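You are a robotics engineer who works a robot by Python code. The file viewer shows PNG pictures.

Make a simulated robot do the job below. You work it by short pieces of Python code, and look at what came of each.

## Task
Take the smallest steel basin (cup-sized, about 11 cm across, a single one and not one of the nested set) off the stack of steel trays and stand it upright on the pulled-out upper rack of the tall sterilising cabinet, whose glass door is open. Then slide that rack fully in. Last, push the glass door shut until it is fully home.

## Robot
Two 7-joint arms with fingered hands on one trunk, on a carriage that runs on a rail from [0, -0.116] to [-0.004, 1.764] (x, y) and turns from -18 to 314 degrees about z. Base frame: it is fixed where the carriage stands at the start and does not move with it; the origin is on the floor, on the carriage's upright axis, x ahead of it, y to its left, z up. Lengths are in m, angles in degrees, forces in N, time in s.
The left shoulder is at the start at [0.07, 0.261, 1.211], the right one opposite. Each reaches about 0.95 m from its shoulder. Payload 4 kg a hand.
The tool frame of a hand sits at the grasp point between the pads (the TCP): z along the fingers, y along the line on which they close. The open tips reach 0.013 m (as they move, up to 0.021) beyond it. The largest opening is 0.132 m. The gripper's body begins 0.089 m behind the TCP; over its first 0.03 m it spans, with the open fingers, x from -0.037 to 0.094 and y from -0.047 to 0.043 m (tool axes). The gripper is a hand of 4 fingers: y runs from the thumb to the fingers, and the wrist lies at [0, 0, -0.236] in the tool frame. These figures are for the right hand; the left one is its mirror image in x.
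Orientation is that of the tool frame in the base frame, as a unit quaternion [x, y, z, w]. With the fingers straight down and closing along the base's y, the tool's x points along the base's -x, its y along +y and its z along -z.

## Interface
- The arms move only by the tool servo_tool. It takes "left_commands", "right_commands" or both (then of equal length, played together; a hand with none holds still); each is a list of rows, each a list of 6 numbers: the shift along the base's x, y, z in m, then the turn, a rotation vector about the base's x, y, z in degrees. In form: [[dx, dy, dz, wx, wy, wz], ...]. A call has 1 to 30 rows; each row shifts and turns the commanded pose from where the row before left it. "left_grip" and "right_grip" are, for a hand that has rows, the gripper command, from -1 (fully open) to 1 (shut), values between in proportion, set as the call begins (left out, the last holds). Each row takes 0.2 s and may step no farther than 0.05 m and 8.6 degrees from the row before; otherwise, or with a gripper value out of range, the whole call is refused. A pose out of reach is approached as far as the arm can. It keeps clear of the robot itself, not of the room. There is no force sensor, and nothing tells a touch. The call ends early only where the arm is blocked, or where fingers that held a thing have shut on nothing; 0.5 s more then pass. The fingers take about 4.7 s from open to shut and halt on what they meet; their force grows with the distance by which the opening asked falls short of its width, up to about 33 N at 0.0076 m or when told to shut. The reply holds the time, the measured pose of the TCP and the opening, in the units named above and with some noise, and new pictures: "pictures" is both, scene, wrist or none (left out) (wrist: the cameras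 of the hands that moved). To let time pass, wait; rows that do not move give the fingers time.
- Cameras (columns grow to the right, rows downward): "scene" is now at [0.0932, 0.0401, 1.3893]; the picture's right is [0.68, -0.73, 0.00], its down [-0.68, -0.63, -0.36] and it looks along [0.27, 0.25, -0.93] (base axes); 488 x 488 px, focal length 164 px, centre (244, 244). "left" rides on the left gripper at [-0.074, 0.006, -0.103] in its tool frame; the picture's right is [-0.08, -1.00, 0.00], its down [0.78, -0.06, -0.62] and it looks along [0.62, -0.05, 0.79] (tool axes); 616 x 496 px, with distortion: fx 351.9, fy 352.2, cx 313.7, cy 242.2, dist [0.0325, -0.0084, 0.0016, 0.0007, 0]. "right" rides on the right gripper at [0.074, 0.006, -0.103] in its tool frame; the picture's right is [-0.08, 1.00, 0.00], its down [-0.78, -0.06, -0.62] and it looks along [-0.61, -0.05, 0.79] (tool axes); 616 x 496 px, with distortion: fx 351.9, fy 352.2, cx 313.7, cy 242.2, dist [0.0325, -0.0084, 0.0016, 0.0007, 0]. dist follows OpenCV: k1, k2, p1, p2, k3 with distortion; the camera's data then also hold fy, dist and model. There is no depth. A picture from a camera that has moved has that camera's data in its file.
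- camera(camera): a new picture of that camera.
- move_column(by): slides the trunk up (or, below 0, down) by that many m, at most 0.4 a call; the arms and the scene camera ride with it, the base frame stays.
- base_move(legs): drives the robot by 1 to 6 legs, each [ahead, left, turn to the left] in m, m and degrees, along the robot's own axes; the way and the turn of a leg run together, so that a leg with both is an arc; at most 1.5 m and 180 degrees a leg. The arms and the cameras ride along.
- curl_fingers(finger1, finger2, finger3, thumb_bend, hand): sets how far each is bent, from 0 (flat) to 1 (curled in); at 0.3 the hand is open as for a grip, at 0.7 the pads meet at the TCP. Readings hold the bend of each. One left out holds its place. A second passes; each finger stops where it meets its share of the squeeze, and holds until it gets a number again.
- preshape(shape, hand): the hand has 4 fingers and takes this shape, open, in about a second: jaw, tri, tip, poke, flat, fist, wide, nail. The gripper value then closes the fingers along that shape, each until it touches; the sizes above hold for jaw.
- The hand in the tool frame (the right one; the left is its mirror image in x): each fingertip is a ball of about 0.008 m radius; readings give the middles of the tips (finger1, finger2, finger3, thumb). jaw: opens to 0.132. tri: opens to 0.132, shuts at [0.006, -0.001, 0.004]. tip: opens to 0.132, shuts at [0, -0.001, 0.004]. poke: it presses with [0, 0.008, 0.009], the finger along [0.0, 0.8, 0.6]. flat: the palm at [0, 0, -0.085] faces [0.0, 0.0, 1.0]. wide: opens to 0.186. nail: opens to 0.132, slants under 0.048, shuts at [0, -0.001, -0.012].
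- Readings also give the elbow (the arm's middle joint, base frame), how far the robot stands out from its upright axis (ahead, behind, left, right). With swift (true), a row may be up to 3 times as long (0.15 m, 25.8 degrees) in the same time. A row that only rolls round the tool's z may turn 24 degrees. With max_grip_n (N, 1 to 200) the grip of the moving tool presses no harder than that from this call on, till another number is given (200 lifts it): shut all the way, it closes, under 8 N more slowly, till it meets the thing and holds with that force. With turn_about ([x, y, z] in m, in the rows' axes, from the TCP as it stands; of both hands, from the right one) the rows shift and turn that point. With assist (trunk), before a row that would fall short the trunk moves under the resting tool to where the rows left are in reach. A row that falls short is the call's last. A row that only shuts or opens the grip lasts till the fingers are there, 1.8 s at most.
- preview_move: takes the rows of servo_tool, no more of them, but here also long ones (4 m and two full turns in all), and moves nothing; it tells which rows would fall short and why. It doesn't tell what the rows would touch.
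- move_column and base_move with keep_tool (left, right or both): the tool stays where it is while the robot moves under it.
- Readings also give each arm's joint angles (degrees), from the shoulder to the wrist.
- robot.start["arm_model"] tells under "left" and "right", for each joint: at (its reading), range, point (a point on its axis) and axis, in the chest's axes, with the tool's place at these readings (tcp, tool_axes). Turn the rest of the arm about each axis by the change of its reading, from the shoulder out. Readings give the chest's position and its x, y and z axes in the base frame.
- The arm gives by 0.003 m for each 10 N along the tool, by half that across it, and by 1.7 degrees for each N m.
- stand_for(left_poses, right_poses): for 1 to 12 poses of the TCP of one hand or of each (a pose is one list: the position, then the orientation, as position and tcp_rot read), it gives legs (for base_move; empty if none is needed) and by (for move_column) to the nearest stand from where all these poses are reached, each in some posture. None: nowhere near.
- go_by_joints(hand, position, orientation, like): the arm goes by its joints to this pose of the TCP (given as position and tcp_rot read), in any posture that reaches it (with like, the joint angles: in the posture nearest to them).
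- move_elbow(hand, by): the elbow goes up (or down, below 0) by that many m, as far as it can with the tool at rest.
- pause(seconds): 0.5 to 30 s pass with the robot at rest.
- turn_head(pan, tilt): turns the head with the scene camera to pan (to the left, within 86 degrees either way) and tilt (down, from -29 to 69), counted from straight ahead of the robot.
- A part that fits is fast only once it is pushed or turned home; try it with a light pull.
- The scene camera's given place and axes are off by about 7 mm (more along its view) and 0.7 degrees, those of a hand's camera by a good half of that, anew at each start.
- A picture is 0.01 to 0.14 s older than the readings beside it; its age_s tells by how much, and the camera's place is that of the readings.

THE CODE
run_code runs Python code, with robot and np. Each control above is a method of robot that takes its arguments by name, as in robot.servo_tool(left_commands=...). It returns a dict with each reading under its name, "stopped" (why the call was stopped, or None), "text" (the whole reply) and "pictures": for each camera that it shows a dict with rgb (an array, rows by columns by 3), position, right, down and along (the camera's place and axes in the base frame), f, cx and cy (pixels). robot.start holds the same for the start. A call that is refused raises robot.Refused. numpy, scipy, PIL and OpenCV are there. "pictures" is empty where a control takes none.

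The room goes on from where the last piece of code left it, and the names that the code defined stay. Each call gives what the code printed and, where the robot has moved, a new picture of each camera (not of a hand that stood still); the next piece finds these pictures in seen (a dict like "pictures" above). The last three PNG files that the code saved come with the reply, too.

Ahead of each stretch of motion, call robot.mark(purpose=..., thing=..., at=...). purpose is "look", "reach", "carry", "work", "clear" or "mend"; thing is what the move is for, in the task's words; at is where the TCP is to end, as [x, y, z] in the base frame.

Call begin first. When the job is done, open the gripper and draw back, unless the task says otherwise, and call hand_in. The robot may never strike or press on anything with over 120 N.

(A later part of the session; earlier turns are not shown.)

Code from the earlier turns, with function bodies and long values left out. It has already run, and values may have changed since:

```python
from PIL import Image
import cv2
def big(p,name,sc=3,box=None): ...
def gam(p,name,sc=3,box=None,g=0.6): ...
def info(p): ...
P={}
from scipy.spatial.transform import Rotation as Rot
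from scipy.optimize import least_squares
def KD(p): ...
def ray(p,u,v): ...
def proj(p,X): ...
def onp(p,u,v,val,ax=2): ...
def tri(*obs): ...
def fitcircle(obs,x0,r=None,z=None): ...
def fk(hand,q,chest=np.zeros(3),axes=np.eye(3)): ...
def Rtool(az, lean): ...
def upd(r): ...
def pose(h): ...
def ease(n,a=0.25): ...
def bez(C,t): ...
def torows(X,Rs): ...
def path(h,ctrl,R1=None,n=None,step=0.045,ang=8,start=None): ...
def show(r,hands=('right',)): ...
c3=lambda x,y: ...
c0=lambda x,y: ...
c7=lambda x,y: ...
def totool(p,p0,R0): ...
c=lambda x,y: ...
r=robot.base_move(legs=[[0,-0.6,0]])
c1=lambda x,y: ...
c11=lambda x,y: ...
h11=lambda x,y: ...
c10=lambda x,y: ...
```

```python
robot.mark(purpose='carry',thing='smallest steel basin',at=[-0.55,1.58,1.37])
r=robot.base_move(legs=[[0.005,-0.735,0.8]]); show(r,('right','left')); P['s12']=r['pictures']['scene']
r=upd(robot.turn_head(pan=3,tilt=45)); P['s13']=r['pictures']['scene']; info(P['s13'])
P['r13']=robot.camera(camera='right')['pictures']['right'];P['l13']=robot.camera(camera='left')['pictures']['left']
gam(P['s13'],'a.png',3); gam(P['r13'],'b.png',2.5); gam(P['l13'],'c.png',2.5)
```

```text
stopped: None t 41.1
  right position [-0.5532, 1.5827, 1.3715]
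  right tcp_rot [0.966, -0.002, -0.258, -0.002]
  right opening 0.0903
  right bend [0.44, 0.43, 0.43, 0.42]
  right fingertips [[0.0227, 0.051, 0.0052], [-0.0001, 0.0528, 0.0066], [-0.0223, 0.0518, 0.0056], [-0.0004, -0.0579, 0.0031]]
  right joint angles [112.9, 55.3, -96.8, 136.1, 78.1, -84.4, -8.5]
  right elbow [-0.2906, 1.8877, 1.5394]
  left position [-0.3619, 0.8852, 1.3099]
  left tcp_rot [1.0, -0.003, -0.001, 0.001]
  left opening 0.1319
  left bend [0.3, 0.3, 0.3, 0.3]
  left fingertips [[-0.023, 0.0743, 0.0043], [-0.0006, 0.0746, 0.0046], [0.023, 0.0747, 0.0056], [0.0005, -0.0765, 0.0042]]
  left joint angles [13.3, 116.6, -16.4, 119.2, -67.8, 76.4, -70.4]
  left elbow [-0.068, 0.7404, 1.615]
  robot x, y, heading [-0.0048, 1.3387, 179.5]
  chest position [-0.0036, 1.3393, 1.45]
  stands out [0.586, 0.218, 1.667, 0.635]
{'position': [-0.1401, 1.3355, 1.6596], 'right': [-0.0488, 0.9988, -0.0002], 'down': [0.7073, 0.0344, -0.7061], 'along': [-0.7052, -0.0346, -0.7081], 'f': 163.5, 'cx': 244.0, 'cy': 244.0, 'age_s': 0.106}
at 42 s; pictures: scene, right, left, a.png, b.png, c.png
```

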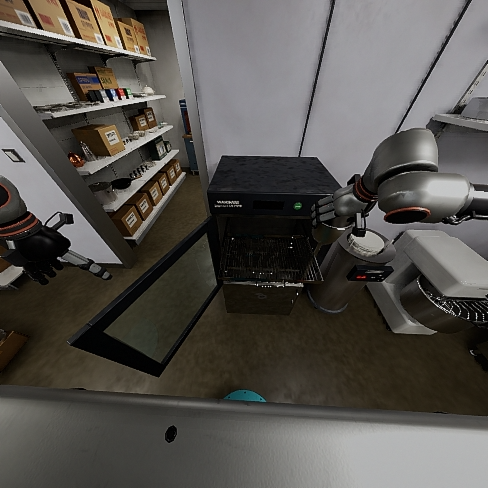

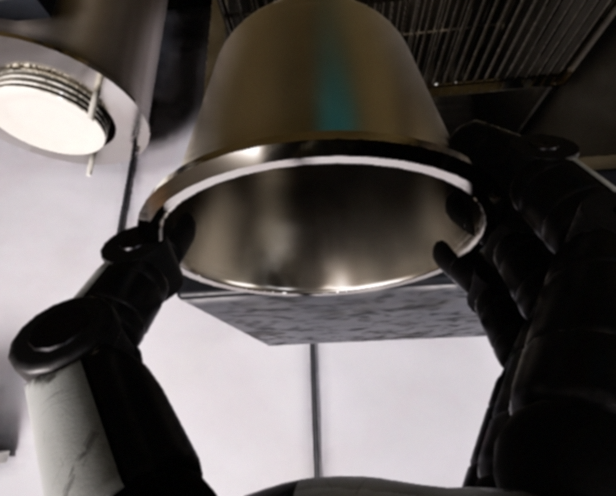

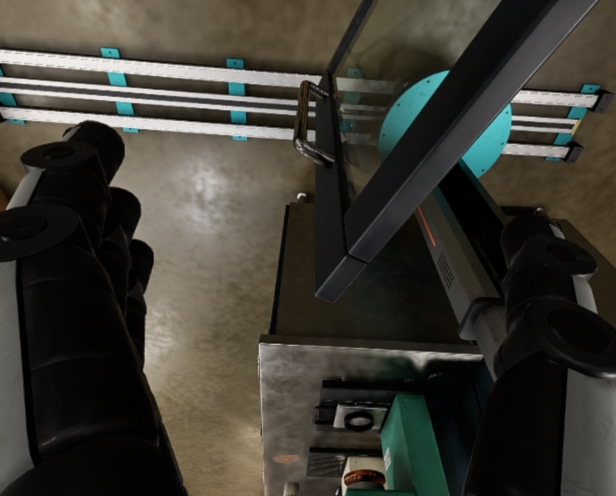

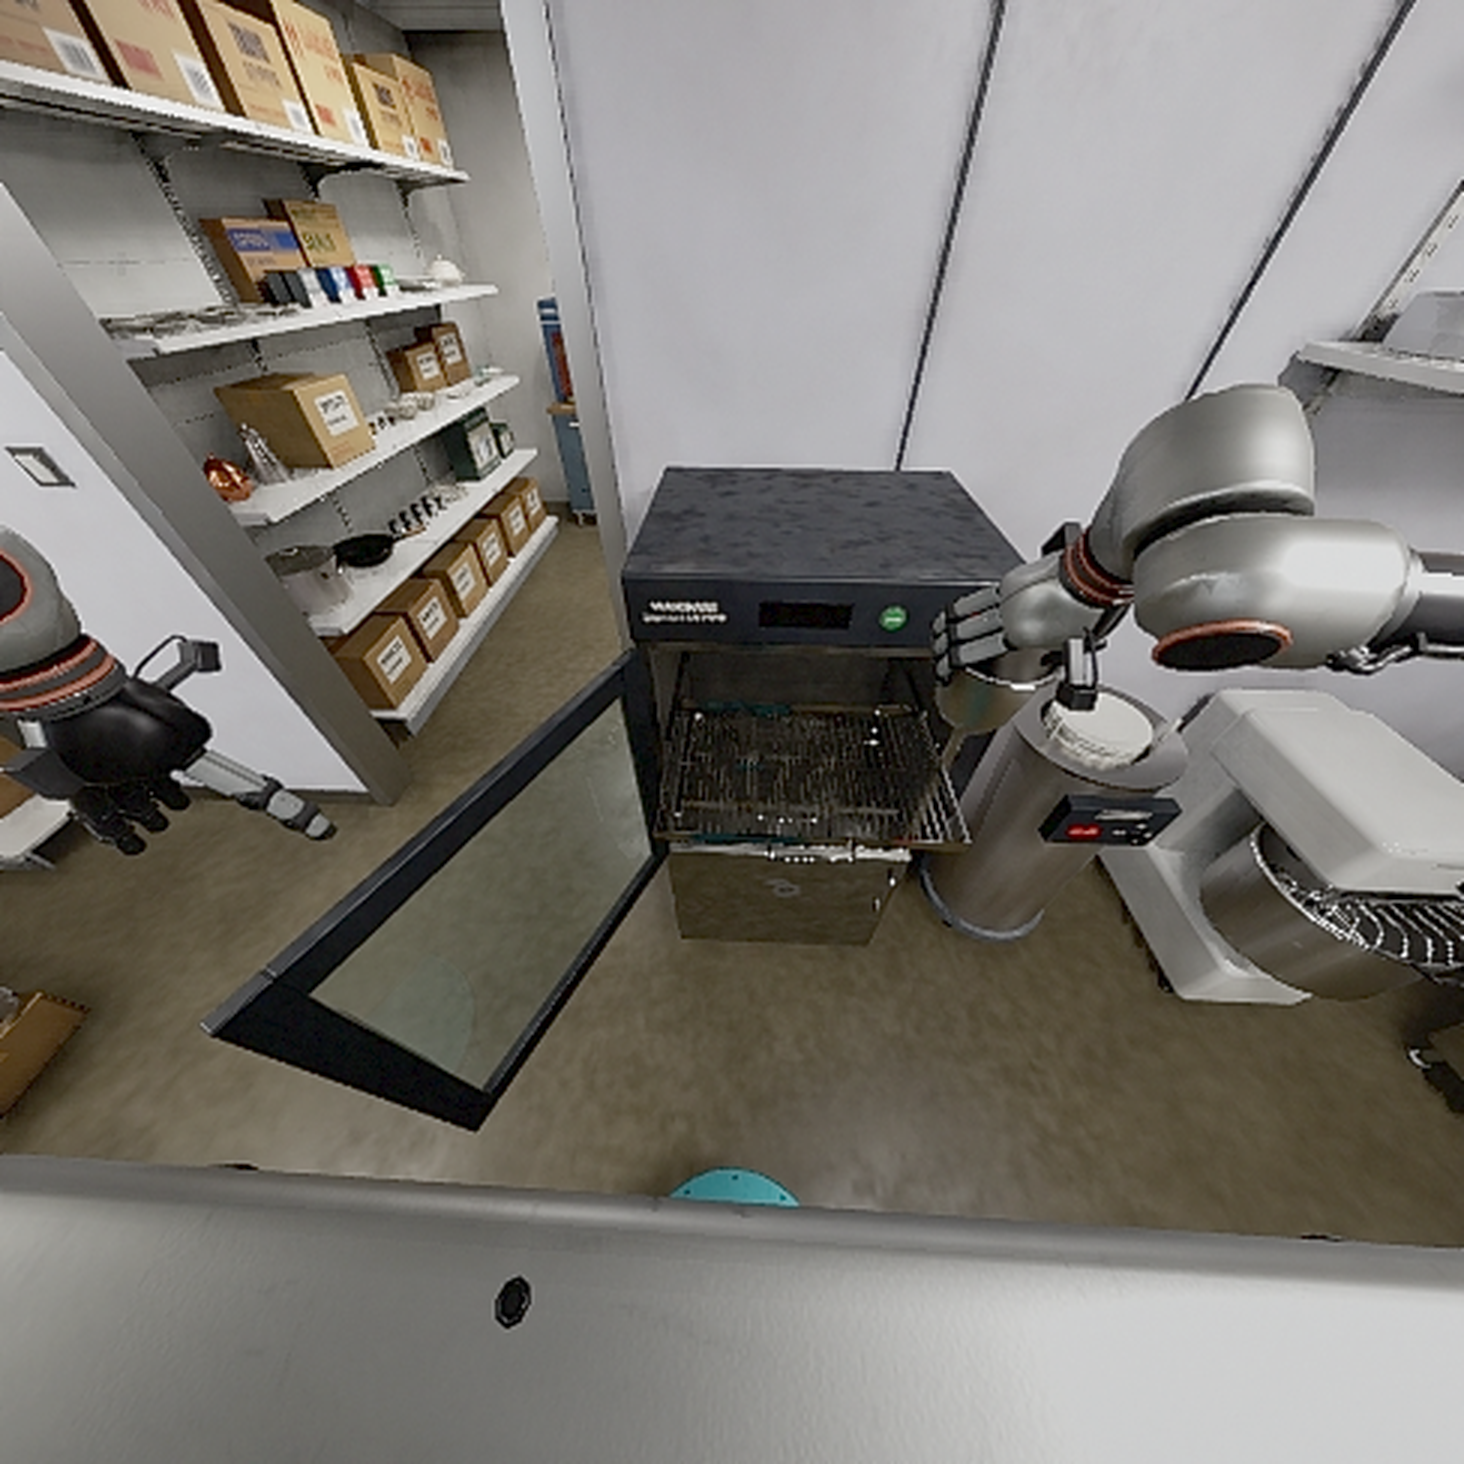

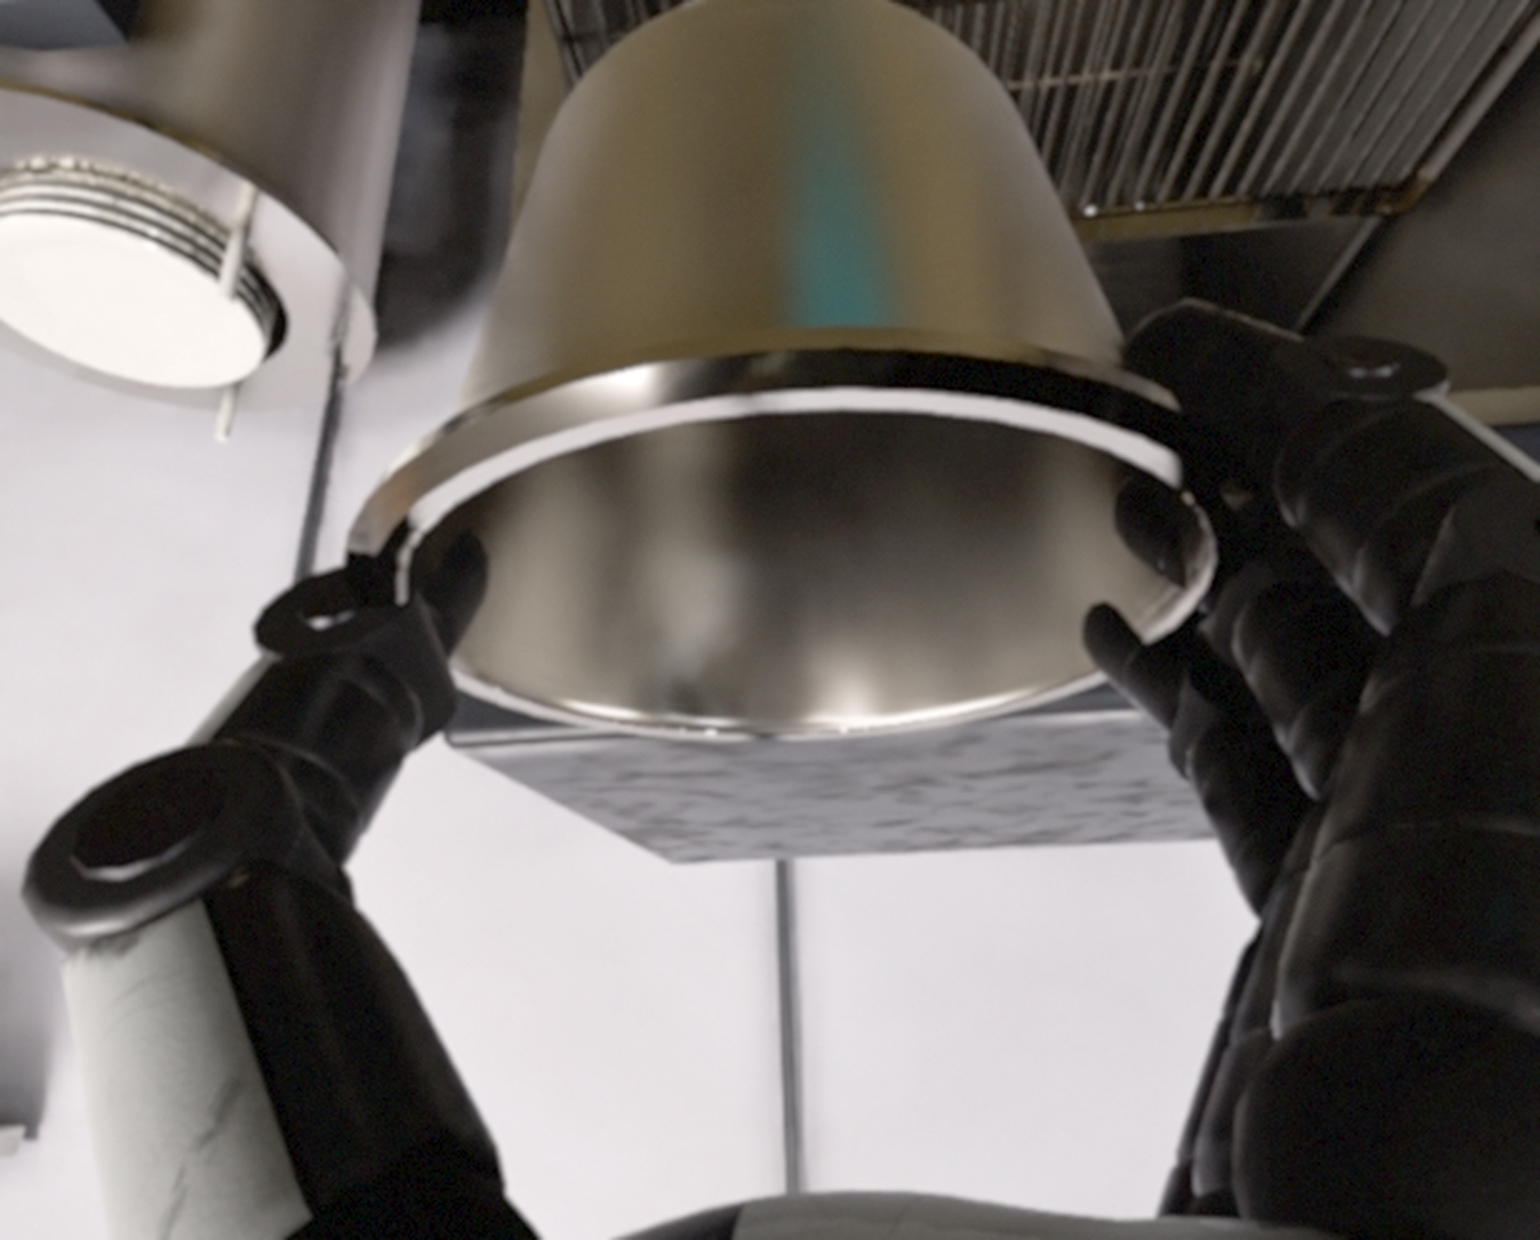

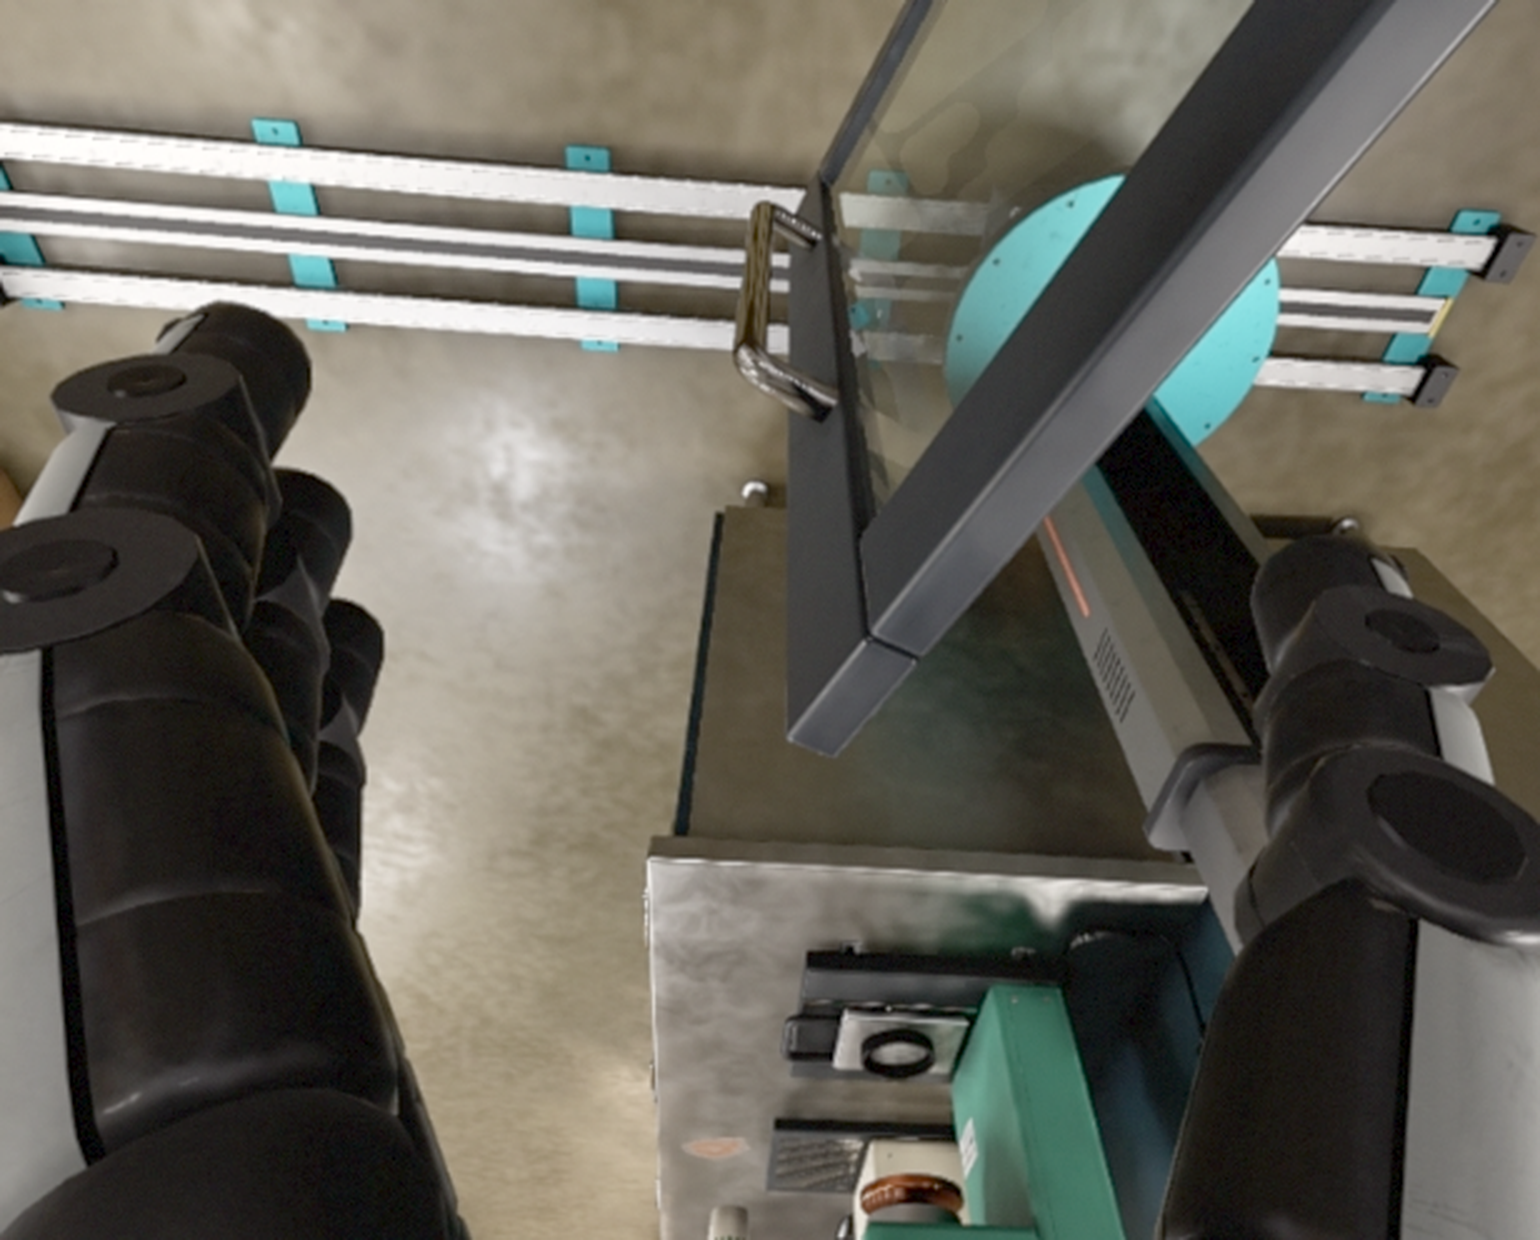

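```python
def avg(cam,n=8):
    L=[robot.camera(camera=cam)['pictures'][cam] for _ in range(n)]
    q=dict(L[0]); q['rgb']=np.mean([l['rgb'] for l in L],axis=0)
    for k in('position','right','down','along'): q[k]=np.mean([l[k] for l in L],axis=0)
    print(cam,'noise',np.std([l['rgb'] for l in L],axis=0).mean(),np.std([l['position'] for l in L],axis=0))
    return q
P['s14']=avg('scene')
gam(P['s14'],'a.png',10,(195,180,345,320),0.5)
gam(P['s12'],'b.png',8,(90,190,290,370),0.5)
print(robot.camera(camera='scene').get('time_s'))
```

```text
scene noise 0.6833616902714651 [0. 0. 0.]
None
at 42 s; pictures: a.png, b.png
```

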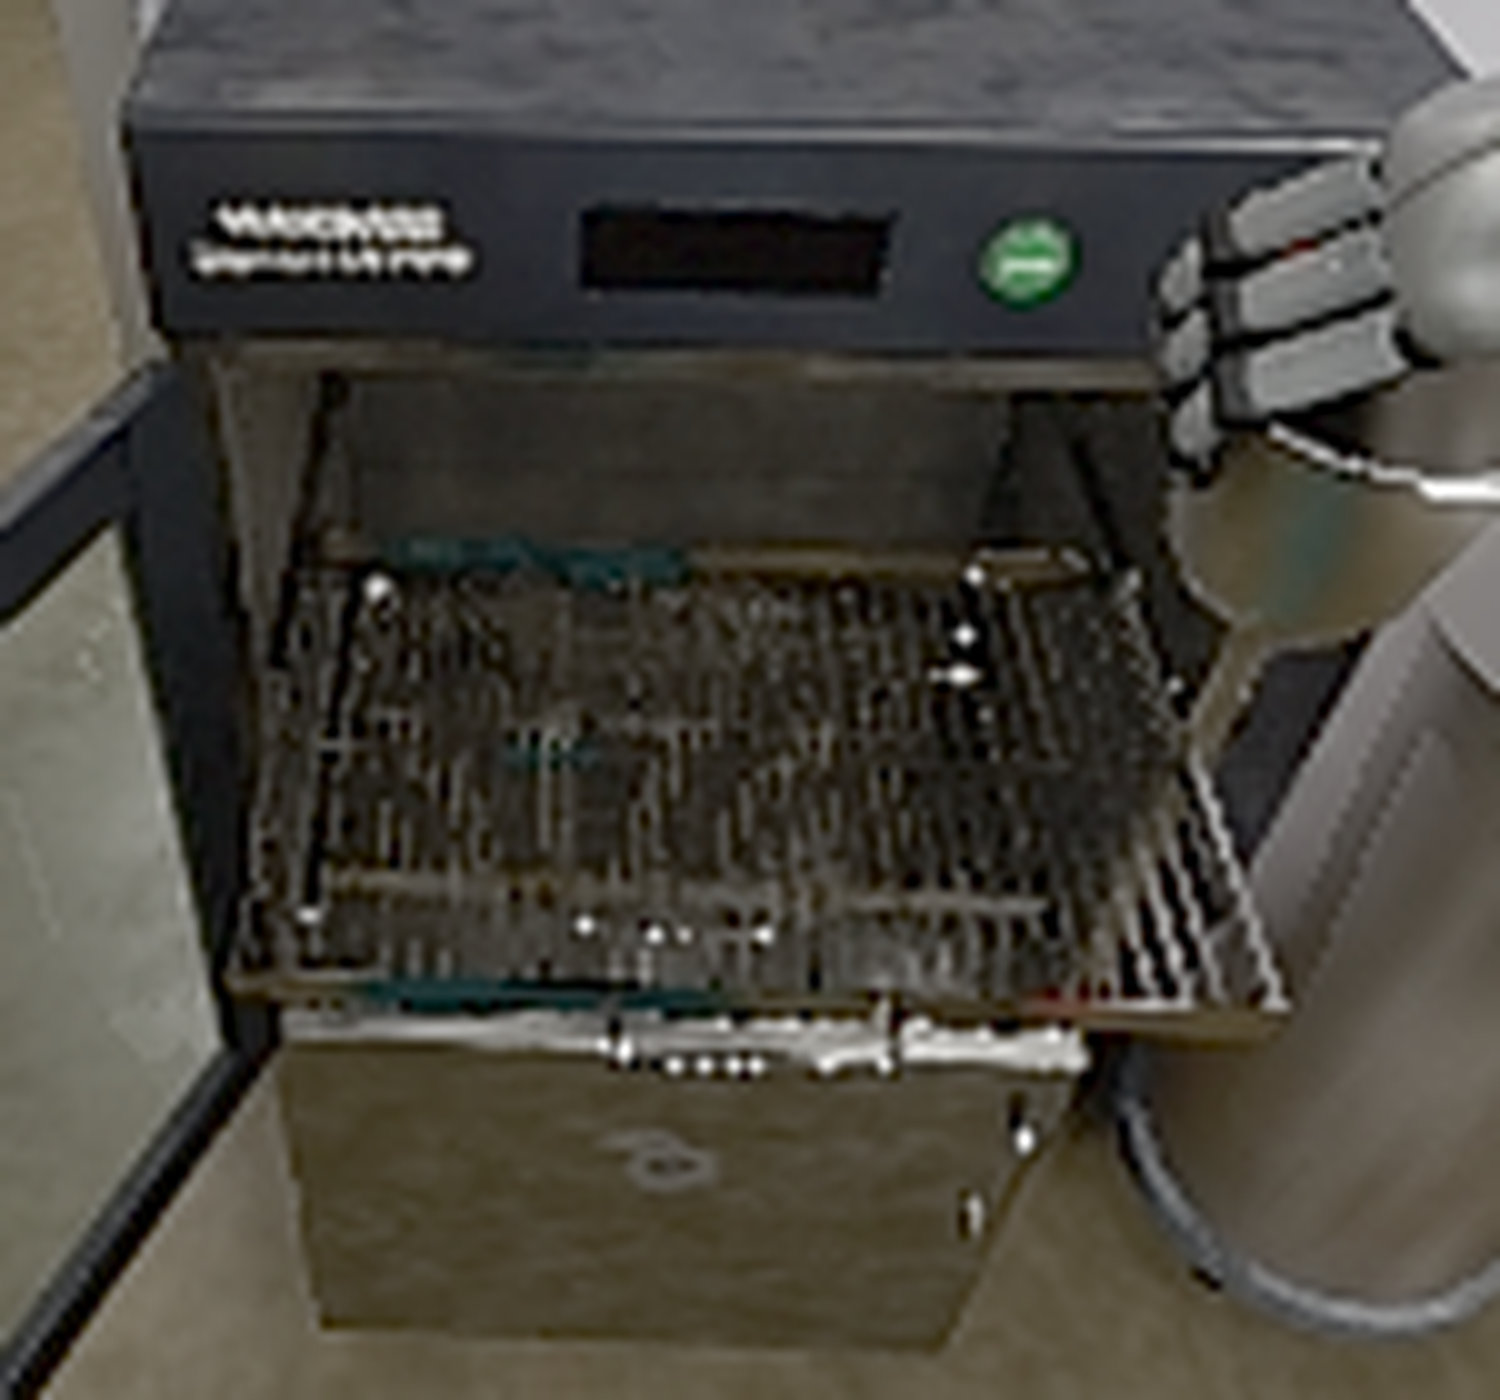

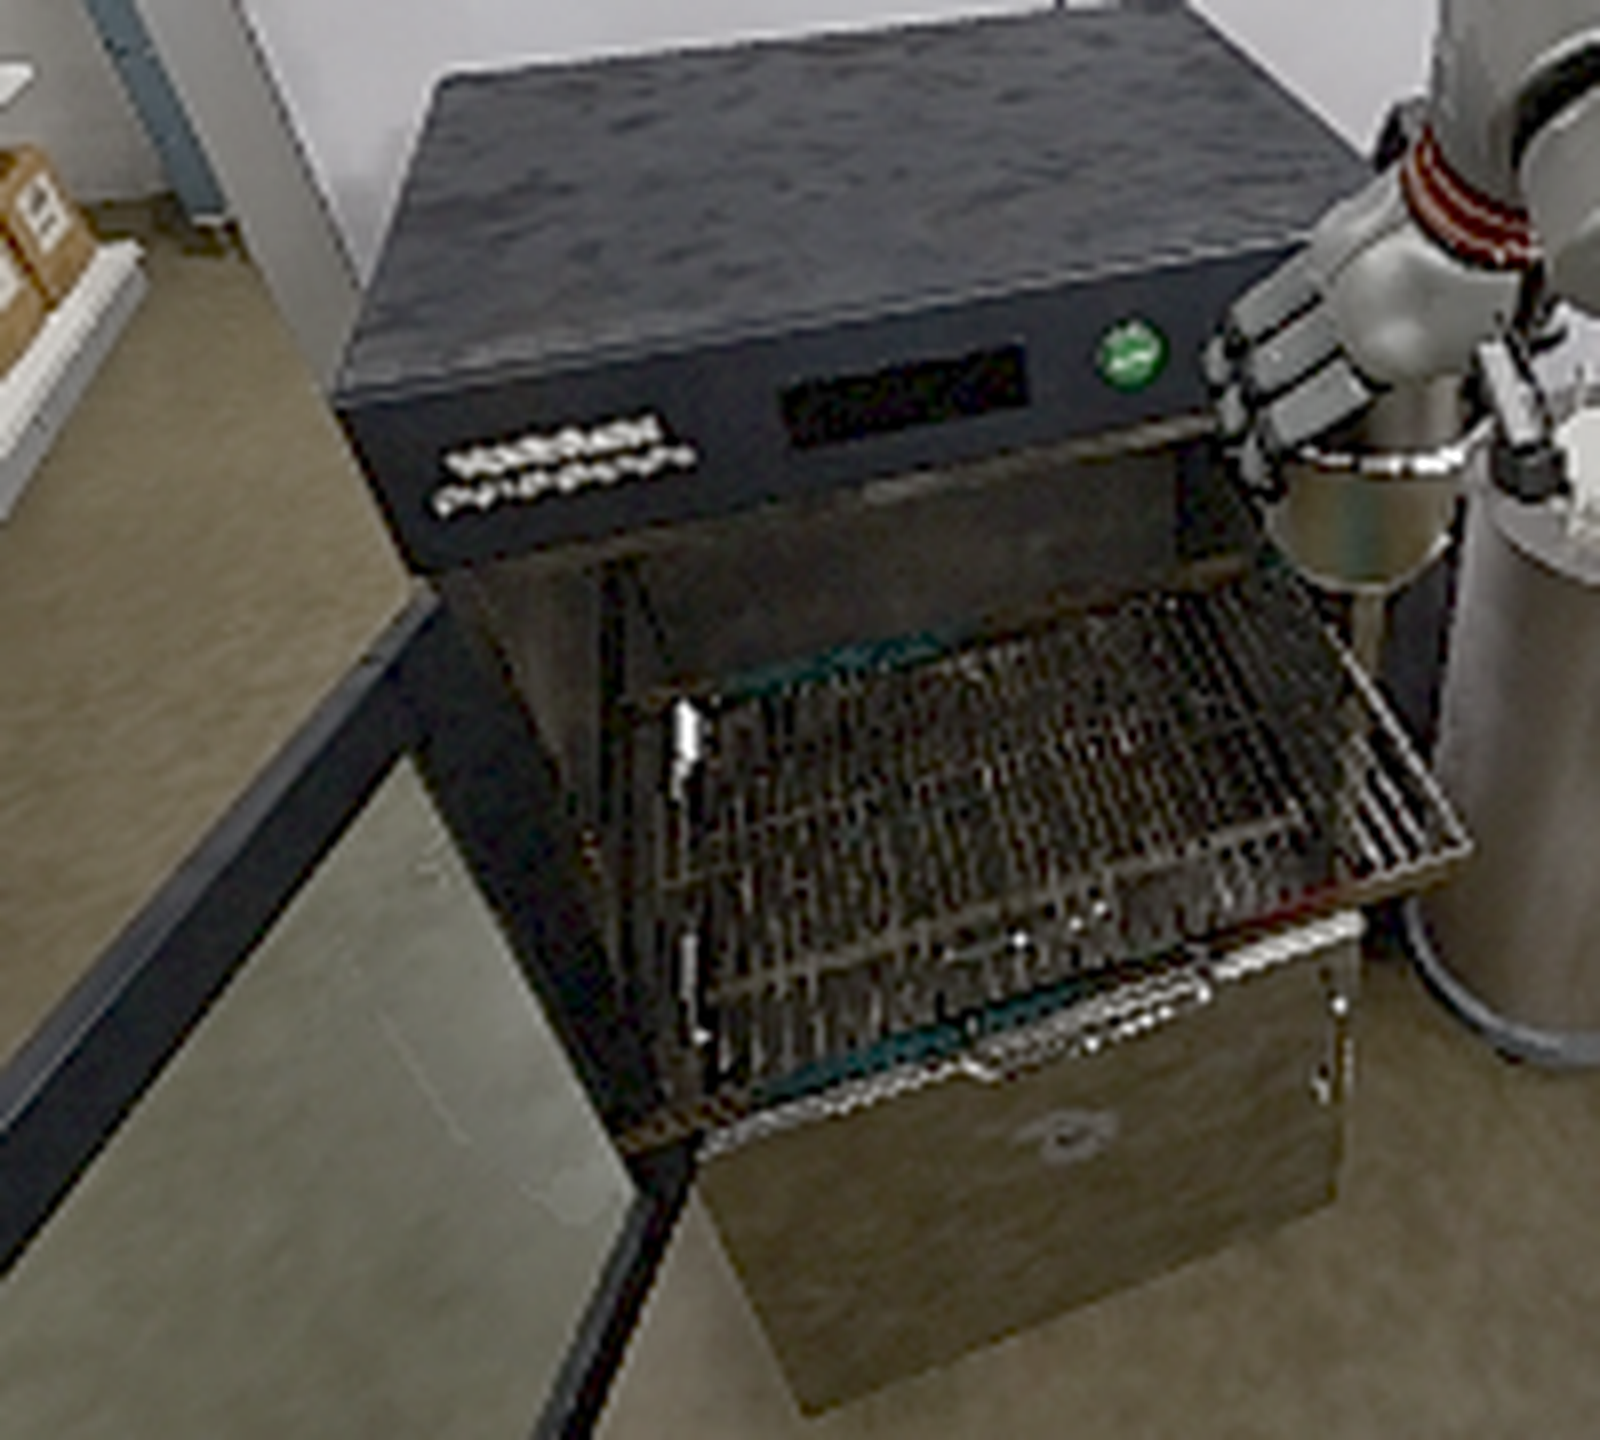

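```python
def C(k,sc,x0=0,y0=0): return lambda x,y:(k,x0+x/sc-.5,y0+y/sc-.5)
a1=C('s1',6,0,200);f1=C('s1',3);f0=C('s0',3);z0=C('s0',8,340,220);f10=C('s10',3);f11=C('s11',3);z11=C('s11',10,260,210);f13=C('s14',3);z14=C('s14',10,195,180);z12=C('s12',8,90,190)
h11=C('r11',2);h13=C('r13',2.5);l13=C('l13',2.5);l9=C('l9',2);h3=C('r3',2.5);z3=C('s3',7,130,200);h0=C('r0',2)
OBS={'backnear':[a1(38,152),h11(420,695),f11(763,563),f10(510,541),f13(665,467),z12(443,76)],
'backfar':[f13(951,472),z12(1190,3),h13(672,863),f11(958,542),f10(622,504)],
'frontnear':[a1(557,146),z14(122,117),z12(332,398)],
'frontfar':[a1(857,95),h13(447,742)],
'green':[a1(797,145),z14(1028,262),z12(1133,353)],
'screw1':[a1(556,237),h11(170,461)],'screw2':[a1(540,163),h11(143,582)],
'doorTO':[a1(1060,330),f11(979,1060),f13(201,1026),l13(790,740)],
'doorTI':[f11(996,1060),f13(214,1036),l13(834,757)],
'seamO':[z11(592,1236),l13(871,637),f13(264,969)],
'seamI':[z11(652,1234),l13(917,658),f13(277,978)],
'doorBI':[f11(877,1227),f13(477,1132)],
'hingeTO':[h11(143,402),z14(150,362),z12(425,590)],
'counter':[l9(143,27),f1(872,975),f0(498,446),l13(650,857),f10(1122,973)],
'rackFR':[z11(1108,530),z14(1288,1008),z12(1472,845)],
'handleR':[z11(942,638),z14(888,1065),z12(1205,993)],
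'handleL':[z11(785,703),z14(622,1058),z12(985,1075)],
'rackBR':[z11(668,283),z14(1105,555)],
'rackBL':[z14(315,533),h13(1418,210)],
'lowhandle':[a1(945,537),z11(735,772),z14(1024,1140),z12(1339,1003)],
'lowBL':[z14(322,1328),z12(808,1418),a1(778,1083),z11(95,1245)],
'pot':[h3(1046,636),z3(250,402),z0(1175,342),h0(62,605)],
'traylow':[f0(1128,797),z3(225,832),h0(263,340)]}
def bundle(OBS,verbose=True):
    keys=sorted({o[0] for v in OBS.values() for o in v}); names=list(OBS)
    X0=np.array([tri(*[(P[k],u,v) for k,u,v in OBS[n]])[0] for n in names])
    def cams(x):
        out={}
        for i,k in enumerate(keys):
            m=x[6*'srl'.index(k[0]):][:6]; e=x[18+6*i:][:6]; p=P[k]; A=np.array([p['right'],p['down'],p['along']]).T
            A2=Rot.from_rotvec(e[3:]).as_matrix()@A@Rot.from_rotvec(m[3:]).as_matrix()
            q=dict(p); q['position']=p['position']+A@m[:3]+e[:3]; q['right'],q['down'],q['along']=A2.T; out[k]=q
        return out
    n0=18+6*len(keys); rad=np.radians
    sig=np.r_[[.004,.004,.007],[rad(.45)]*3,([.0025,.0025,.004]+[rad(.25)]*3)*2,np.concatenate([[.0015,.0015,.001]+([rad(.05),rad(.05),rad(.2)] if k[0]=='s' else [rad(.1),rad(.1),rad(.2)]) for k in keys])]
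    def res(x):
        cs=cams(x); X=x[n0:].reshape(-1,3); out=[x[:n0]/sig]
        for n,Xi in zip(names,X):
            for k,u,v in OBS[n]: out.append((proj(cs[k],Xi)[0]-[u,v])/(0.5 if k[0]=='s' else 1.0))
        return np.concatenate(out)
    f=least_squares(res,np.r_[np.zeros(n0),X0.ravel()],loss='soft_l1',f_scale=2,x_scale=0.01,max_nfev=40)
    cs=cams(f.x); X=dict(zip(names,f.x[n0:].reshape(-1,3)))
    if verbose:
        for i in range(3): print('srl'[i],f.x[6*i:6*i+3],np.degrees(f.x[6*i+3:6*i+6]))
        for n in names: print(n,X[n],[np.round(proj(cs[k],X[n])[0]-[u,v],1).tolist() for k,u,v in OBS[n]])
    return X,cs,f.x[:18]
X,CS,MT=bundle(OBS)
```

```text
s [-0.0013 -0.0002 -0.0127] [ 0.1219  0.2858 -0.0761]
r [ 0.0003 -0.0006  0.0002] [0.0228 0.0718 0.1845]
l [-0.0015 -0.0018 -0.0021] [-0.0415 -0.1937 -0.0474]
backnear [-1.25    1.1405  1.3347] [[-0.0, -0.3], [0.2, 0.2], [0.4, 0.2], [-0.5, -0.2], [0.1, 0.3], [-0.1, 0.3]]
backfar [-1.2602  1.7383  1.3334] [[0.1, 0.1], [-0.5, -0.7], [-0.5, -0.1], [-0.7, 0.2], [1.6, 0.0]]
frontnear [-0.7812  1.1432  1.3334] [[0.1, 0.1], [-0.5, -0.2], [0.3, -0.0]]
frontfar [-0.7898  1.7397  1.3319] [[0.0, 0.1], [0.0, 0.0]]
green [-0.7795  1.5434  1.2766] [[0.3, 0.4], [-0.1, -0.3], [0.0, 0.0]]
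screw1 [-0.7971  1.1356  1.2423] [[-0.0, -0.0], [-0.0, -0.0]]
screw2 [-0.7887  1.128   1.3184] [[0.1, 0.2], [0.0, 0.2]]
doorTO [-0.2263  0.8943  1.2123] [[-0.6, -0.5], [-0.4, 0.2], [0.1, 0.3], [0.3, 0.2]]
doorTI [-0.2206  0.9093  1.2128] [[0.2, 0.0], [-0.3, -0.1], [0.2, -0.5]]
seamO [-0.2726  0.9142  1.213 ] [[0.3, -0.2], [-0.7, 0.2], [0.3, -0.0]]
seamI [-0.2662  0.9295  1.2133] [[0.2, 0.2], [0.1, -0.3], [-0.2, -0.2]]
doorBI [-0.2209  0.9083  0.6248] [[-0.0, -0.0], [-0.0, 0.0]]
hingeTO [-0.7765  1.1435  1.2126] [[-0.0, -0.5], [0.6, -0.6], [-0.4, 0.1]]
counter [0.3543 0.7889 0.8417] [[-0.1, -0.2], [-0.1, 0.3], [-0.2, 0.3], [-0.2, 0.7], [-0.0, -0.2]]
rackFR [-0.5971  1.71    0.9664] [[-0.1, -0.4], [-0.2, 0.3], [0.2, -0.0]]
handleR [-0.5537  1.5067  0.9734] [[0.1, 0.2], [0.1, -0.2], [-0.1, 0.0]]
handleL [-0.5491  1.3769  0.9737] [[-0.0, -0.1], [-0.4, 0.1], [0.3, -0.1]]
rackBR [-0.9792  1.7131  0.9283] [[-0.0, -0.1], [-0.0, 0.1]]
rackBL [-0.9036  1.1878  0.9896] [[0.0, 0.2], [0.0, 0.2]]
lowhandle [-0.7405  1.6983  0.5688] [[-0.4, -0.0], [0.2, 0.1], [0.0, -0.1], [0.1, 0.2]]
lowBL [-0.7788  1.1416  0.0797] [[-0.1, -0.1], [-0.1, -0.4], [0.4, 0.1], [-0.1, 0.1]]
pot [ 1.2173 -0.823   0.4937] [[0.1, 0.1], [-0.2, -0.2], [-0.0, 0.3], [0.2, 0.0]]
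traylow [ 0.8584 -0.4123  0.3761] [[0.2, -0.4], [0.3, 0.1], [0.1, -0.1]]
at 42 s; pictures: none, as the robot has not moved
```

```python
Rp=Rtool(181,30); hov=np.array([-0.675,1.445,1.09]); p0,R0=pose('right')
rows=path('right',[[-0.63,1.47,1.25],hov],Rp,step=0.04); pv=robot.preview_move(right_commands=rows); print(len(rows),pv['text'])
robot.mark(purpose='carry',thing='smallest steel basin',at=hov.tolist())
r=robot.servo_tool(right_commands=rows); show(r)
P['r15']=avg('right',4); P['s15']=avg('scene',4); info(P['r15'])
gam(P['r15'],'a.png',2.5,None,0.5); gam(P['s15'],'b.png',9,(195,180,345,320),0.5)
```

```text
11 every row is in reach
right fingertips at the last pose, as now bent (base frame): [[-0.656, 1.394, 1.075], [-0.677, 1.391, 1.085], [-0.697, 1.392, 1.097], [-0.677, 1.502, 1.088]]
stopped: None t 44.9
  right position [-0.6746, 1.4457, 1.091]
  right tcp_rot [0.966, 0.006, -0.26, 0.0]
  right opening 0.0904
  right bend [0.44, 0.43, 0.43, 0.42]
  right fingertips [[0.0227, 0.051, 0.0052], [-0.0001, 0.0528, 0.0066], [-0.0223, 0.0518, 0.0056], [-0.0003, -0.0573, 0.003]]
  right joint angles [83.0, 26.0, -111.7, 102.1, 45.0, -65.1, 2.2]
  right elbow [-0.4178, 1.7393, 1.3963]
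  robot x, y, heading [-0.0048, 1.3387, 179.5]
  chest position [-0.0032, 1.338, 1.4498]
  stands out [0.706, 0.218, 1.666, 0.635]
right noise 1.8035637346983955 [0. 0. 0.]
scene noise 0.5966393927204692 [0. 0. 0.]
{'position': [-0.5601, 1.4379, 1.1435], 'right': [-0.0527, -0.998, 0.035], 'down': [-0.37, 0.052, 0.9276], 'along': [-0.9275, 0.036, -0.372], 'f': 351.9, 'cx': 313.7, 'cy': 242.2, 'fy': 352.2, 'dist': [0.0325, -0.0084, 0.0016, 0.0007, 0.0], 'model': 'radial', 'age_s': 0.11}
at 45 s; pictures: scene, right, a.png, b.png
```

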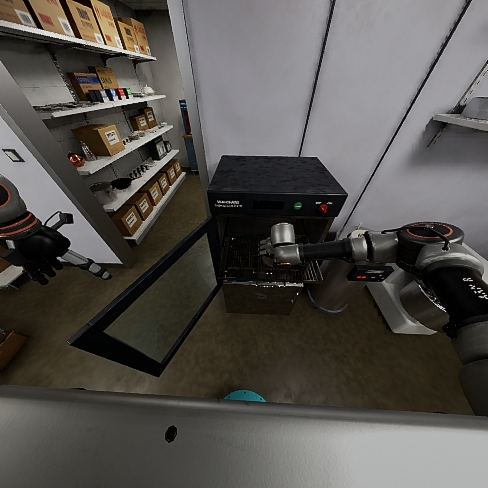

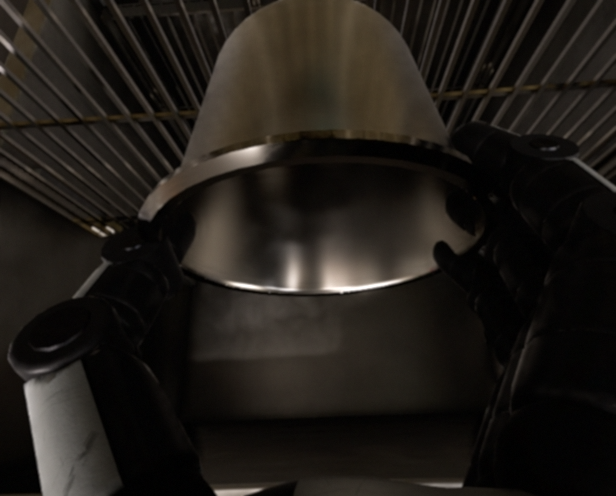

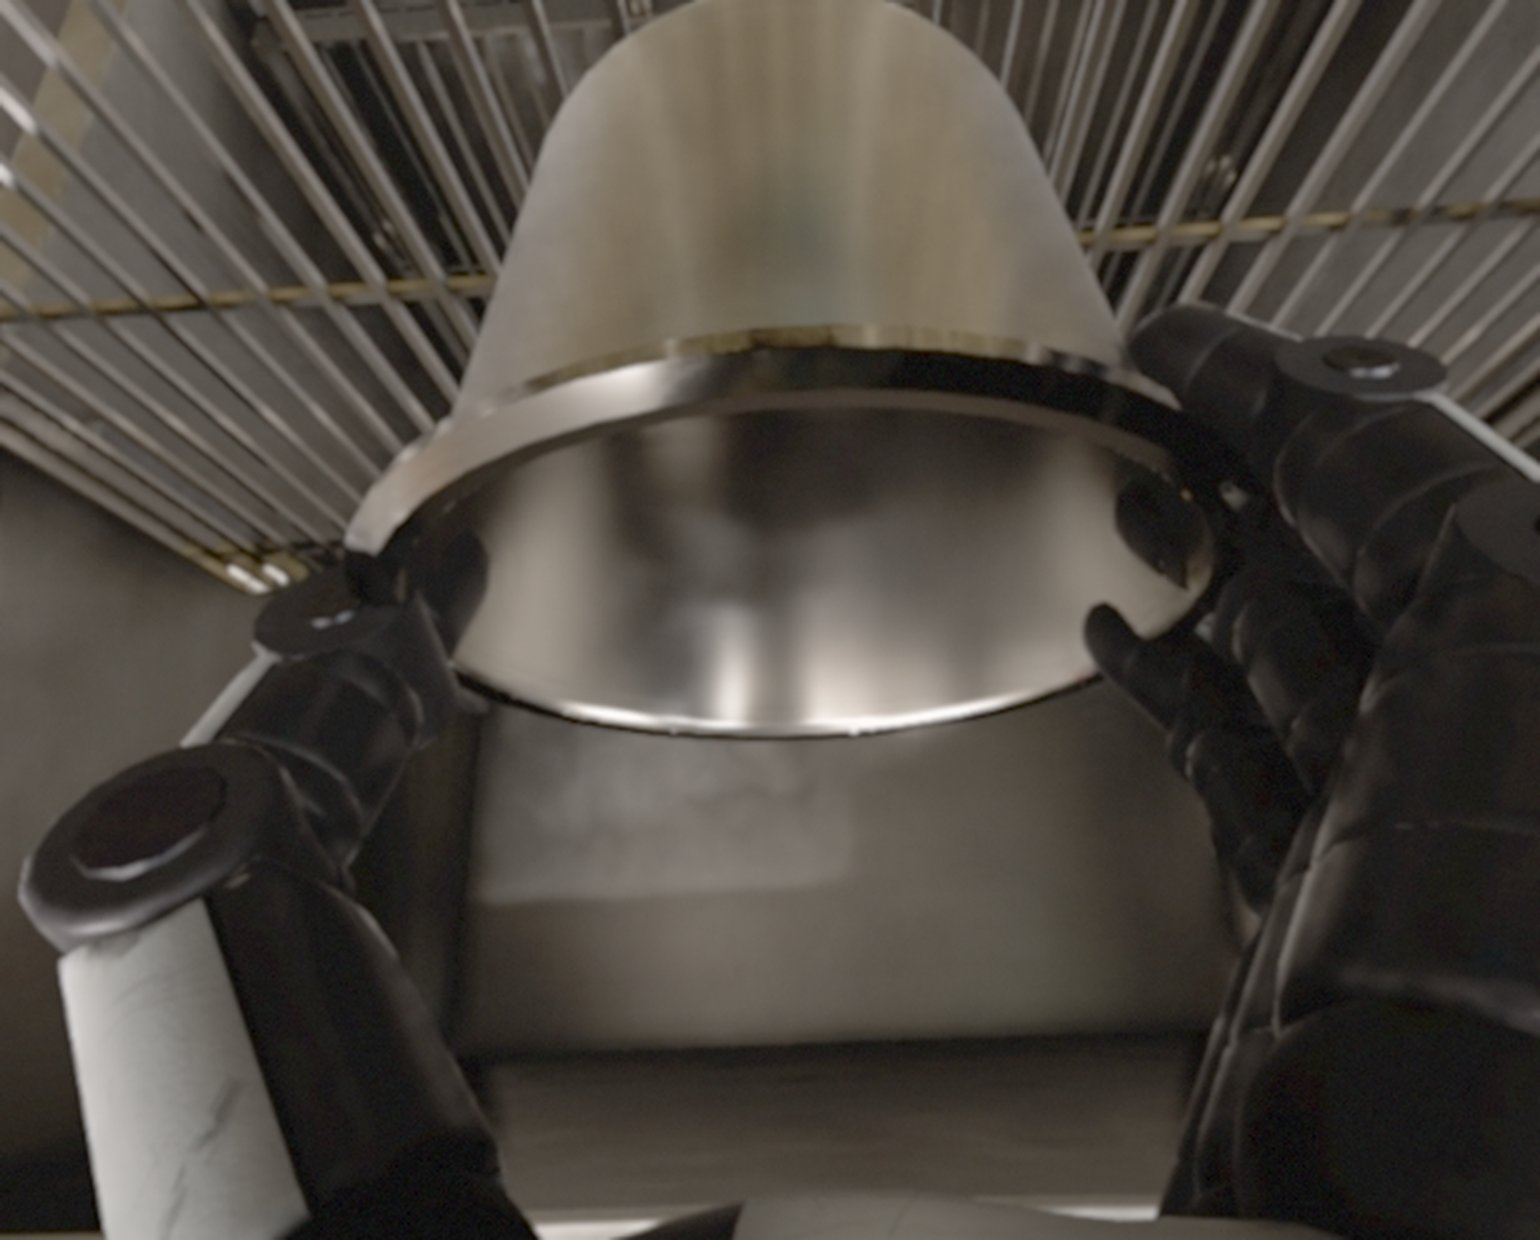

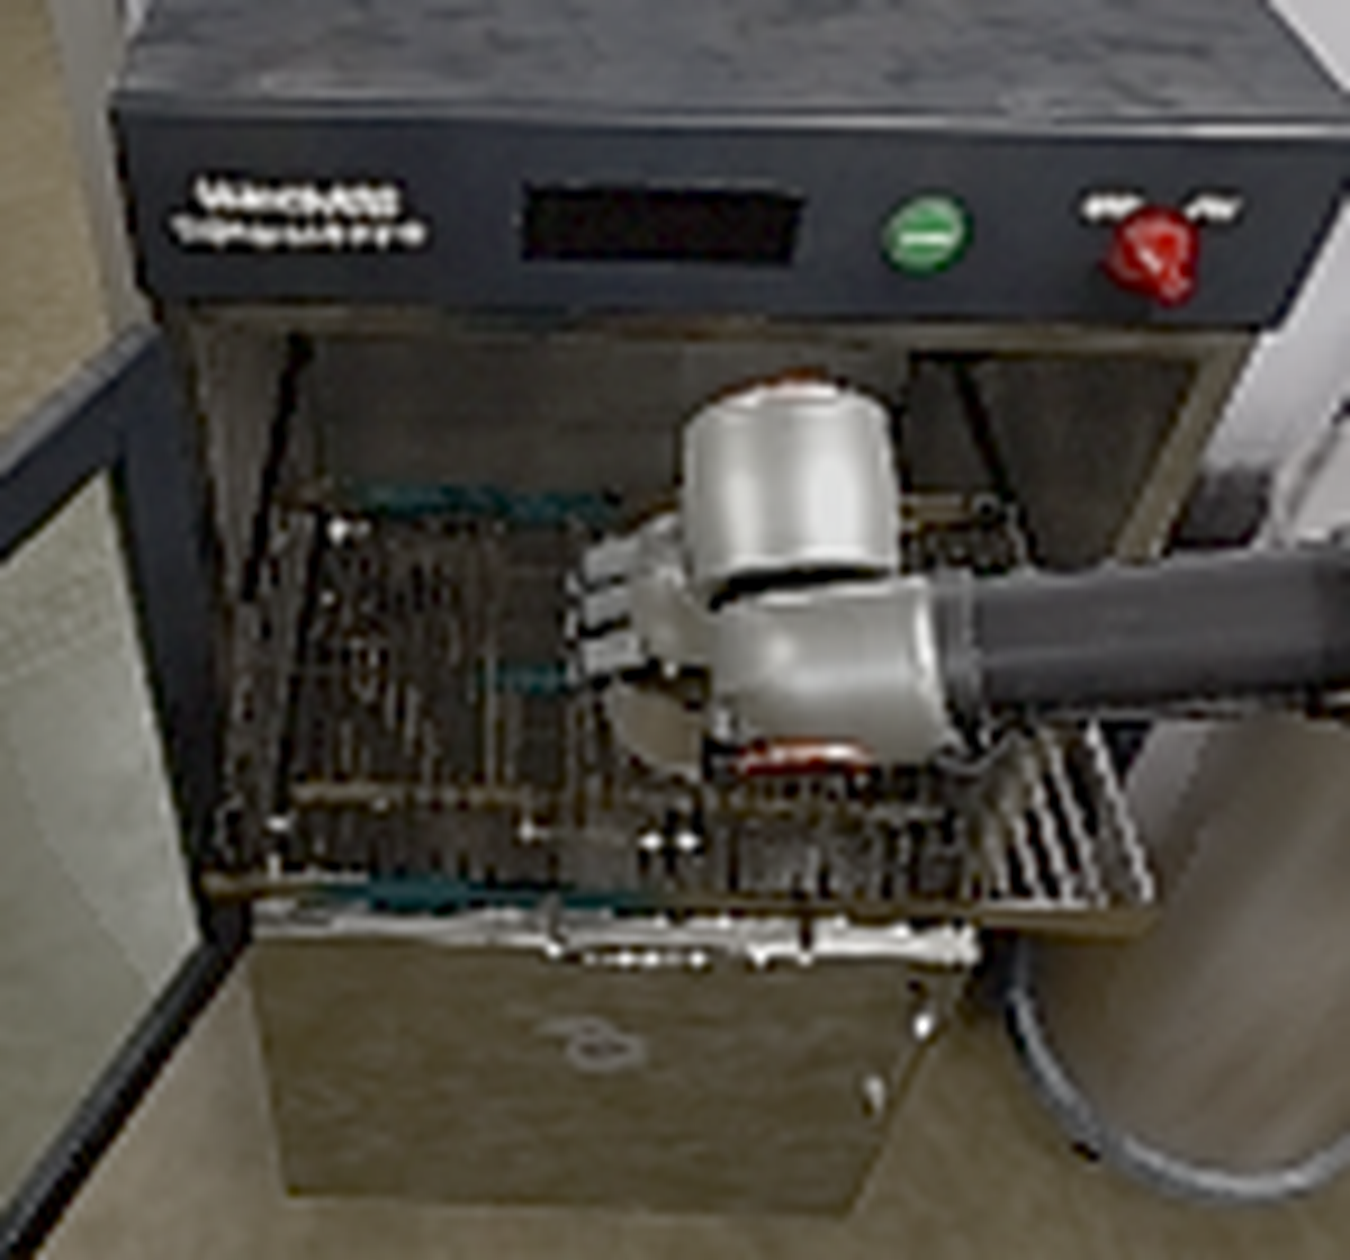

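```python
def fix(k):
    p=P[k]; m=MT[6*'srl'.index(k[0]):][:6]; A=np.array([p['right'],p['down'],p['along']]).T
    q=dict(p); q['position']=p['position']+A@m[:3]; q['right'],q['down'],q['along']=(A@Rot.from_rotvec(m[3:]).as_matrix()).T; return q
def ortho(p,z,xr=(-1.02,-0.66),yr=(1.14,1.74),res=0.0004):
    xs=np.arange(xr[0],xr[1],res); ys=np.arange(yr[0],yr[1],res); YY,XX=np.meshgrid(ys,xs)
    uv=proj(p,np.c_[XX.ravel(),YY.ravel(),np.full(XX.size,z)]).reshape(*XX.shape,2).astype(np.float32)
    return cv2.remap((255*(p['rgb']/255.)**.5).astype(np.uint8),uv[...,0],uv[...,1],cv2.INTER_CUBIC)
a=ortho(fix('r13'),0.945,(-1.02,-0.76)); b=ortho(fix('r15'),0.945,(-1.02,-0.68))
Image.fromarray(np.vstack([a,b])).save('a.png')
p15=fix('r15'); p13=fix('r13'); c=lambda x,y:(x/2.5-0.5,y/2.5-0.5)
w15=[(22,312),(82,308),(140,304),(198,300),(257,296),(317,292),(377,288),(436,284),(494,280),(1100,238),(1164,233),(1228,228),(1291,223),(1355,218),(1419,214),(1482,210)]
for z in(0.93,0.94,0.95,0.96):
    W=np.array([onp(p15,*c(*q),z) for q in w15]); print(z,'cross x r15',W[9:12,0].mean(),'r13',onp(p13,*c(1010,87),z),onp(p13,*c(1130,75),z),'pitch',np.diff(W[:9,1]).mean(),np.diff(W[9:,1]).mean(),W[8,1],W[9,1])
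```

```text
0.93 cross x r15 -0.7865717469458301 r13 [-0.8328  1.4464  0.93  ] [-0.833   1.3747  0.93  ] pitch -0.019893902054593987 -0.01966921959694919 1.5380474514525184 1.3398384242120118
0.94 cross x r15 -0.7759312597298561 r13 [-0.8248  1.449   0.94  ] [-0.825   1.3787  0.94  ] pitch -0.01895938297070368 -0.018745255005782724 1.533329528901418 1.344431400952929
0.95 cross x r15 -0.7652907725138819 r13 [-0.8168  1.4516  0.95  ] [-0.817   1.3828  0.95  ] pitch -0.018024863886813375 -0.017821290414616293 1.5286116063503175 1.3490243776938464
0.96 cross x r15 -0.7546502852979077 r13 [-0.8088  1.4542  0.96  ] [-0.809   1.3868  0.96  ] pitch -0.01709034480292304 -0.01689732582344979 1.5238936837992172 1.3536173544347636
at 45 s; pictures: a.png
```

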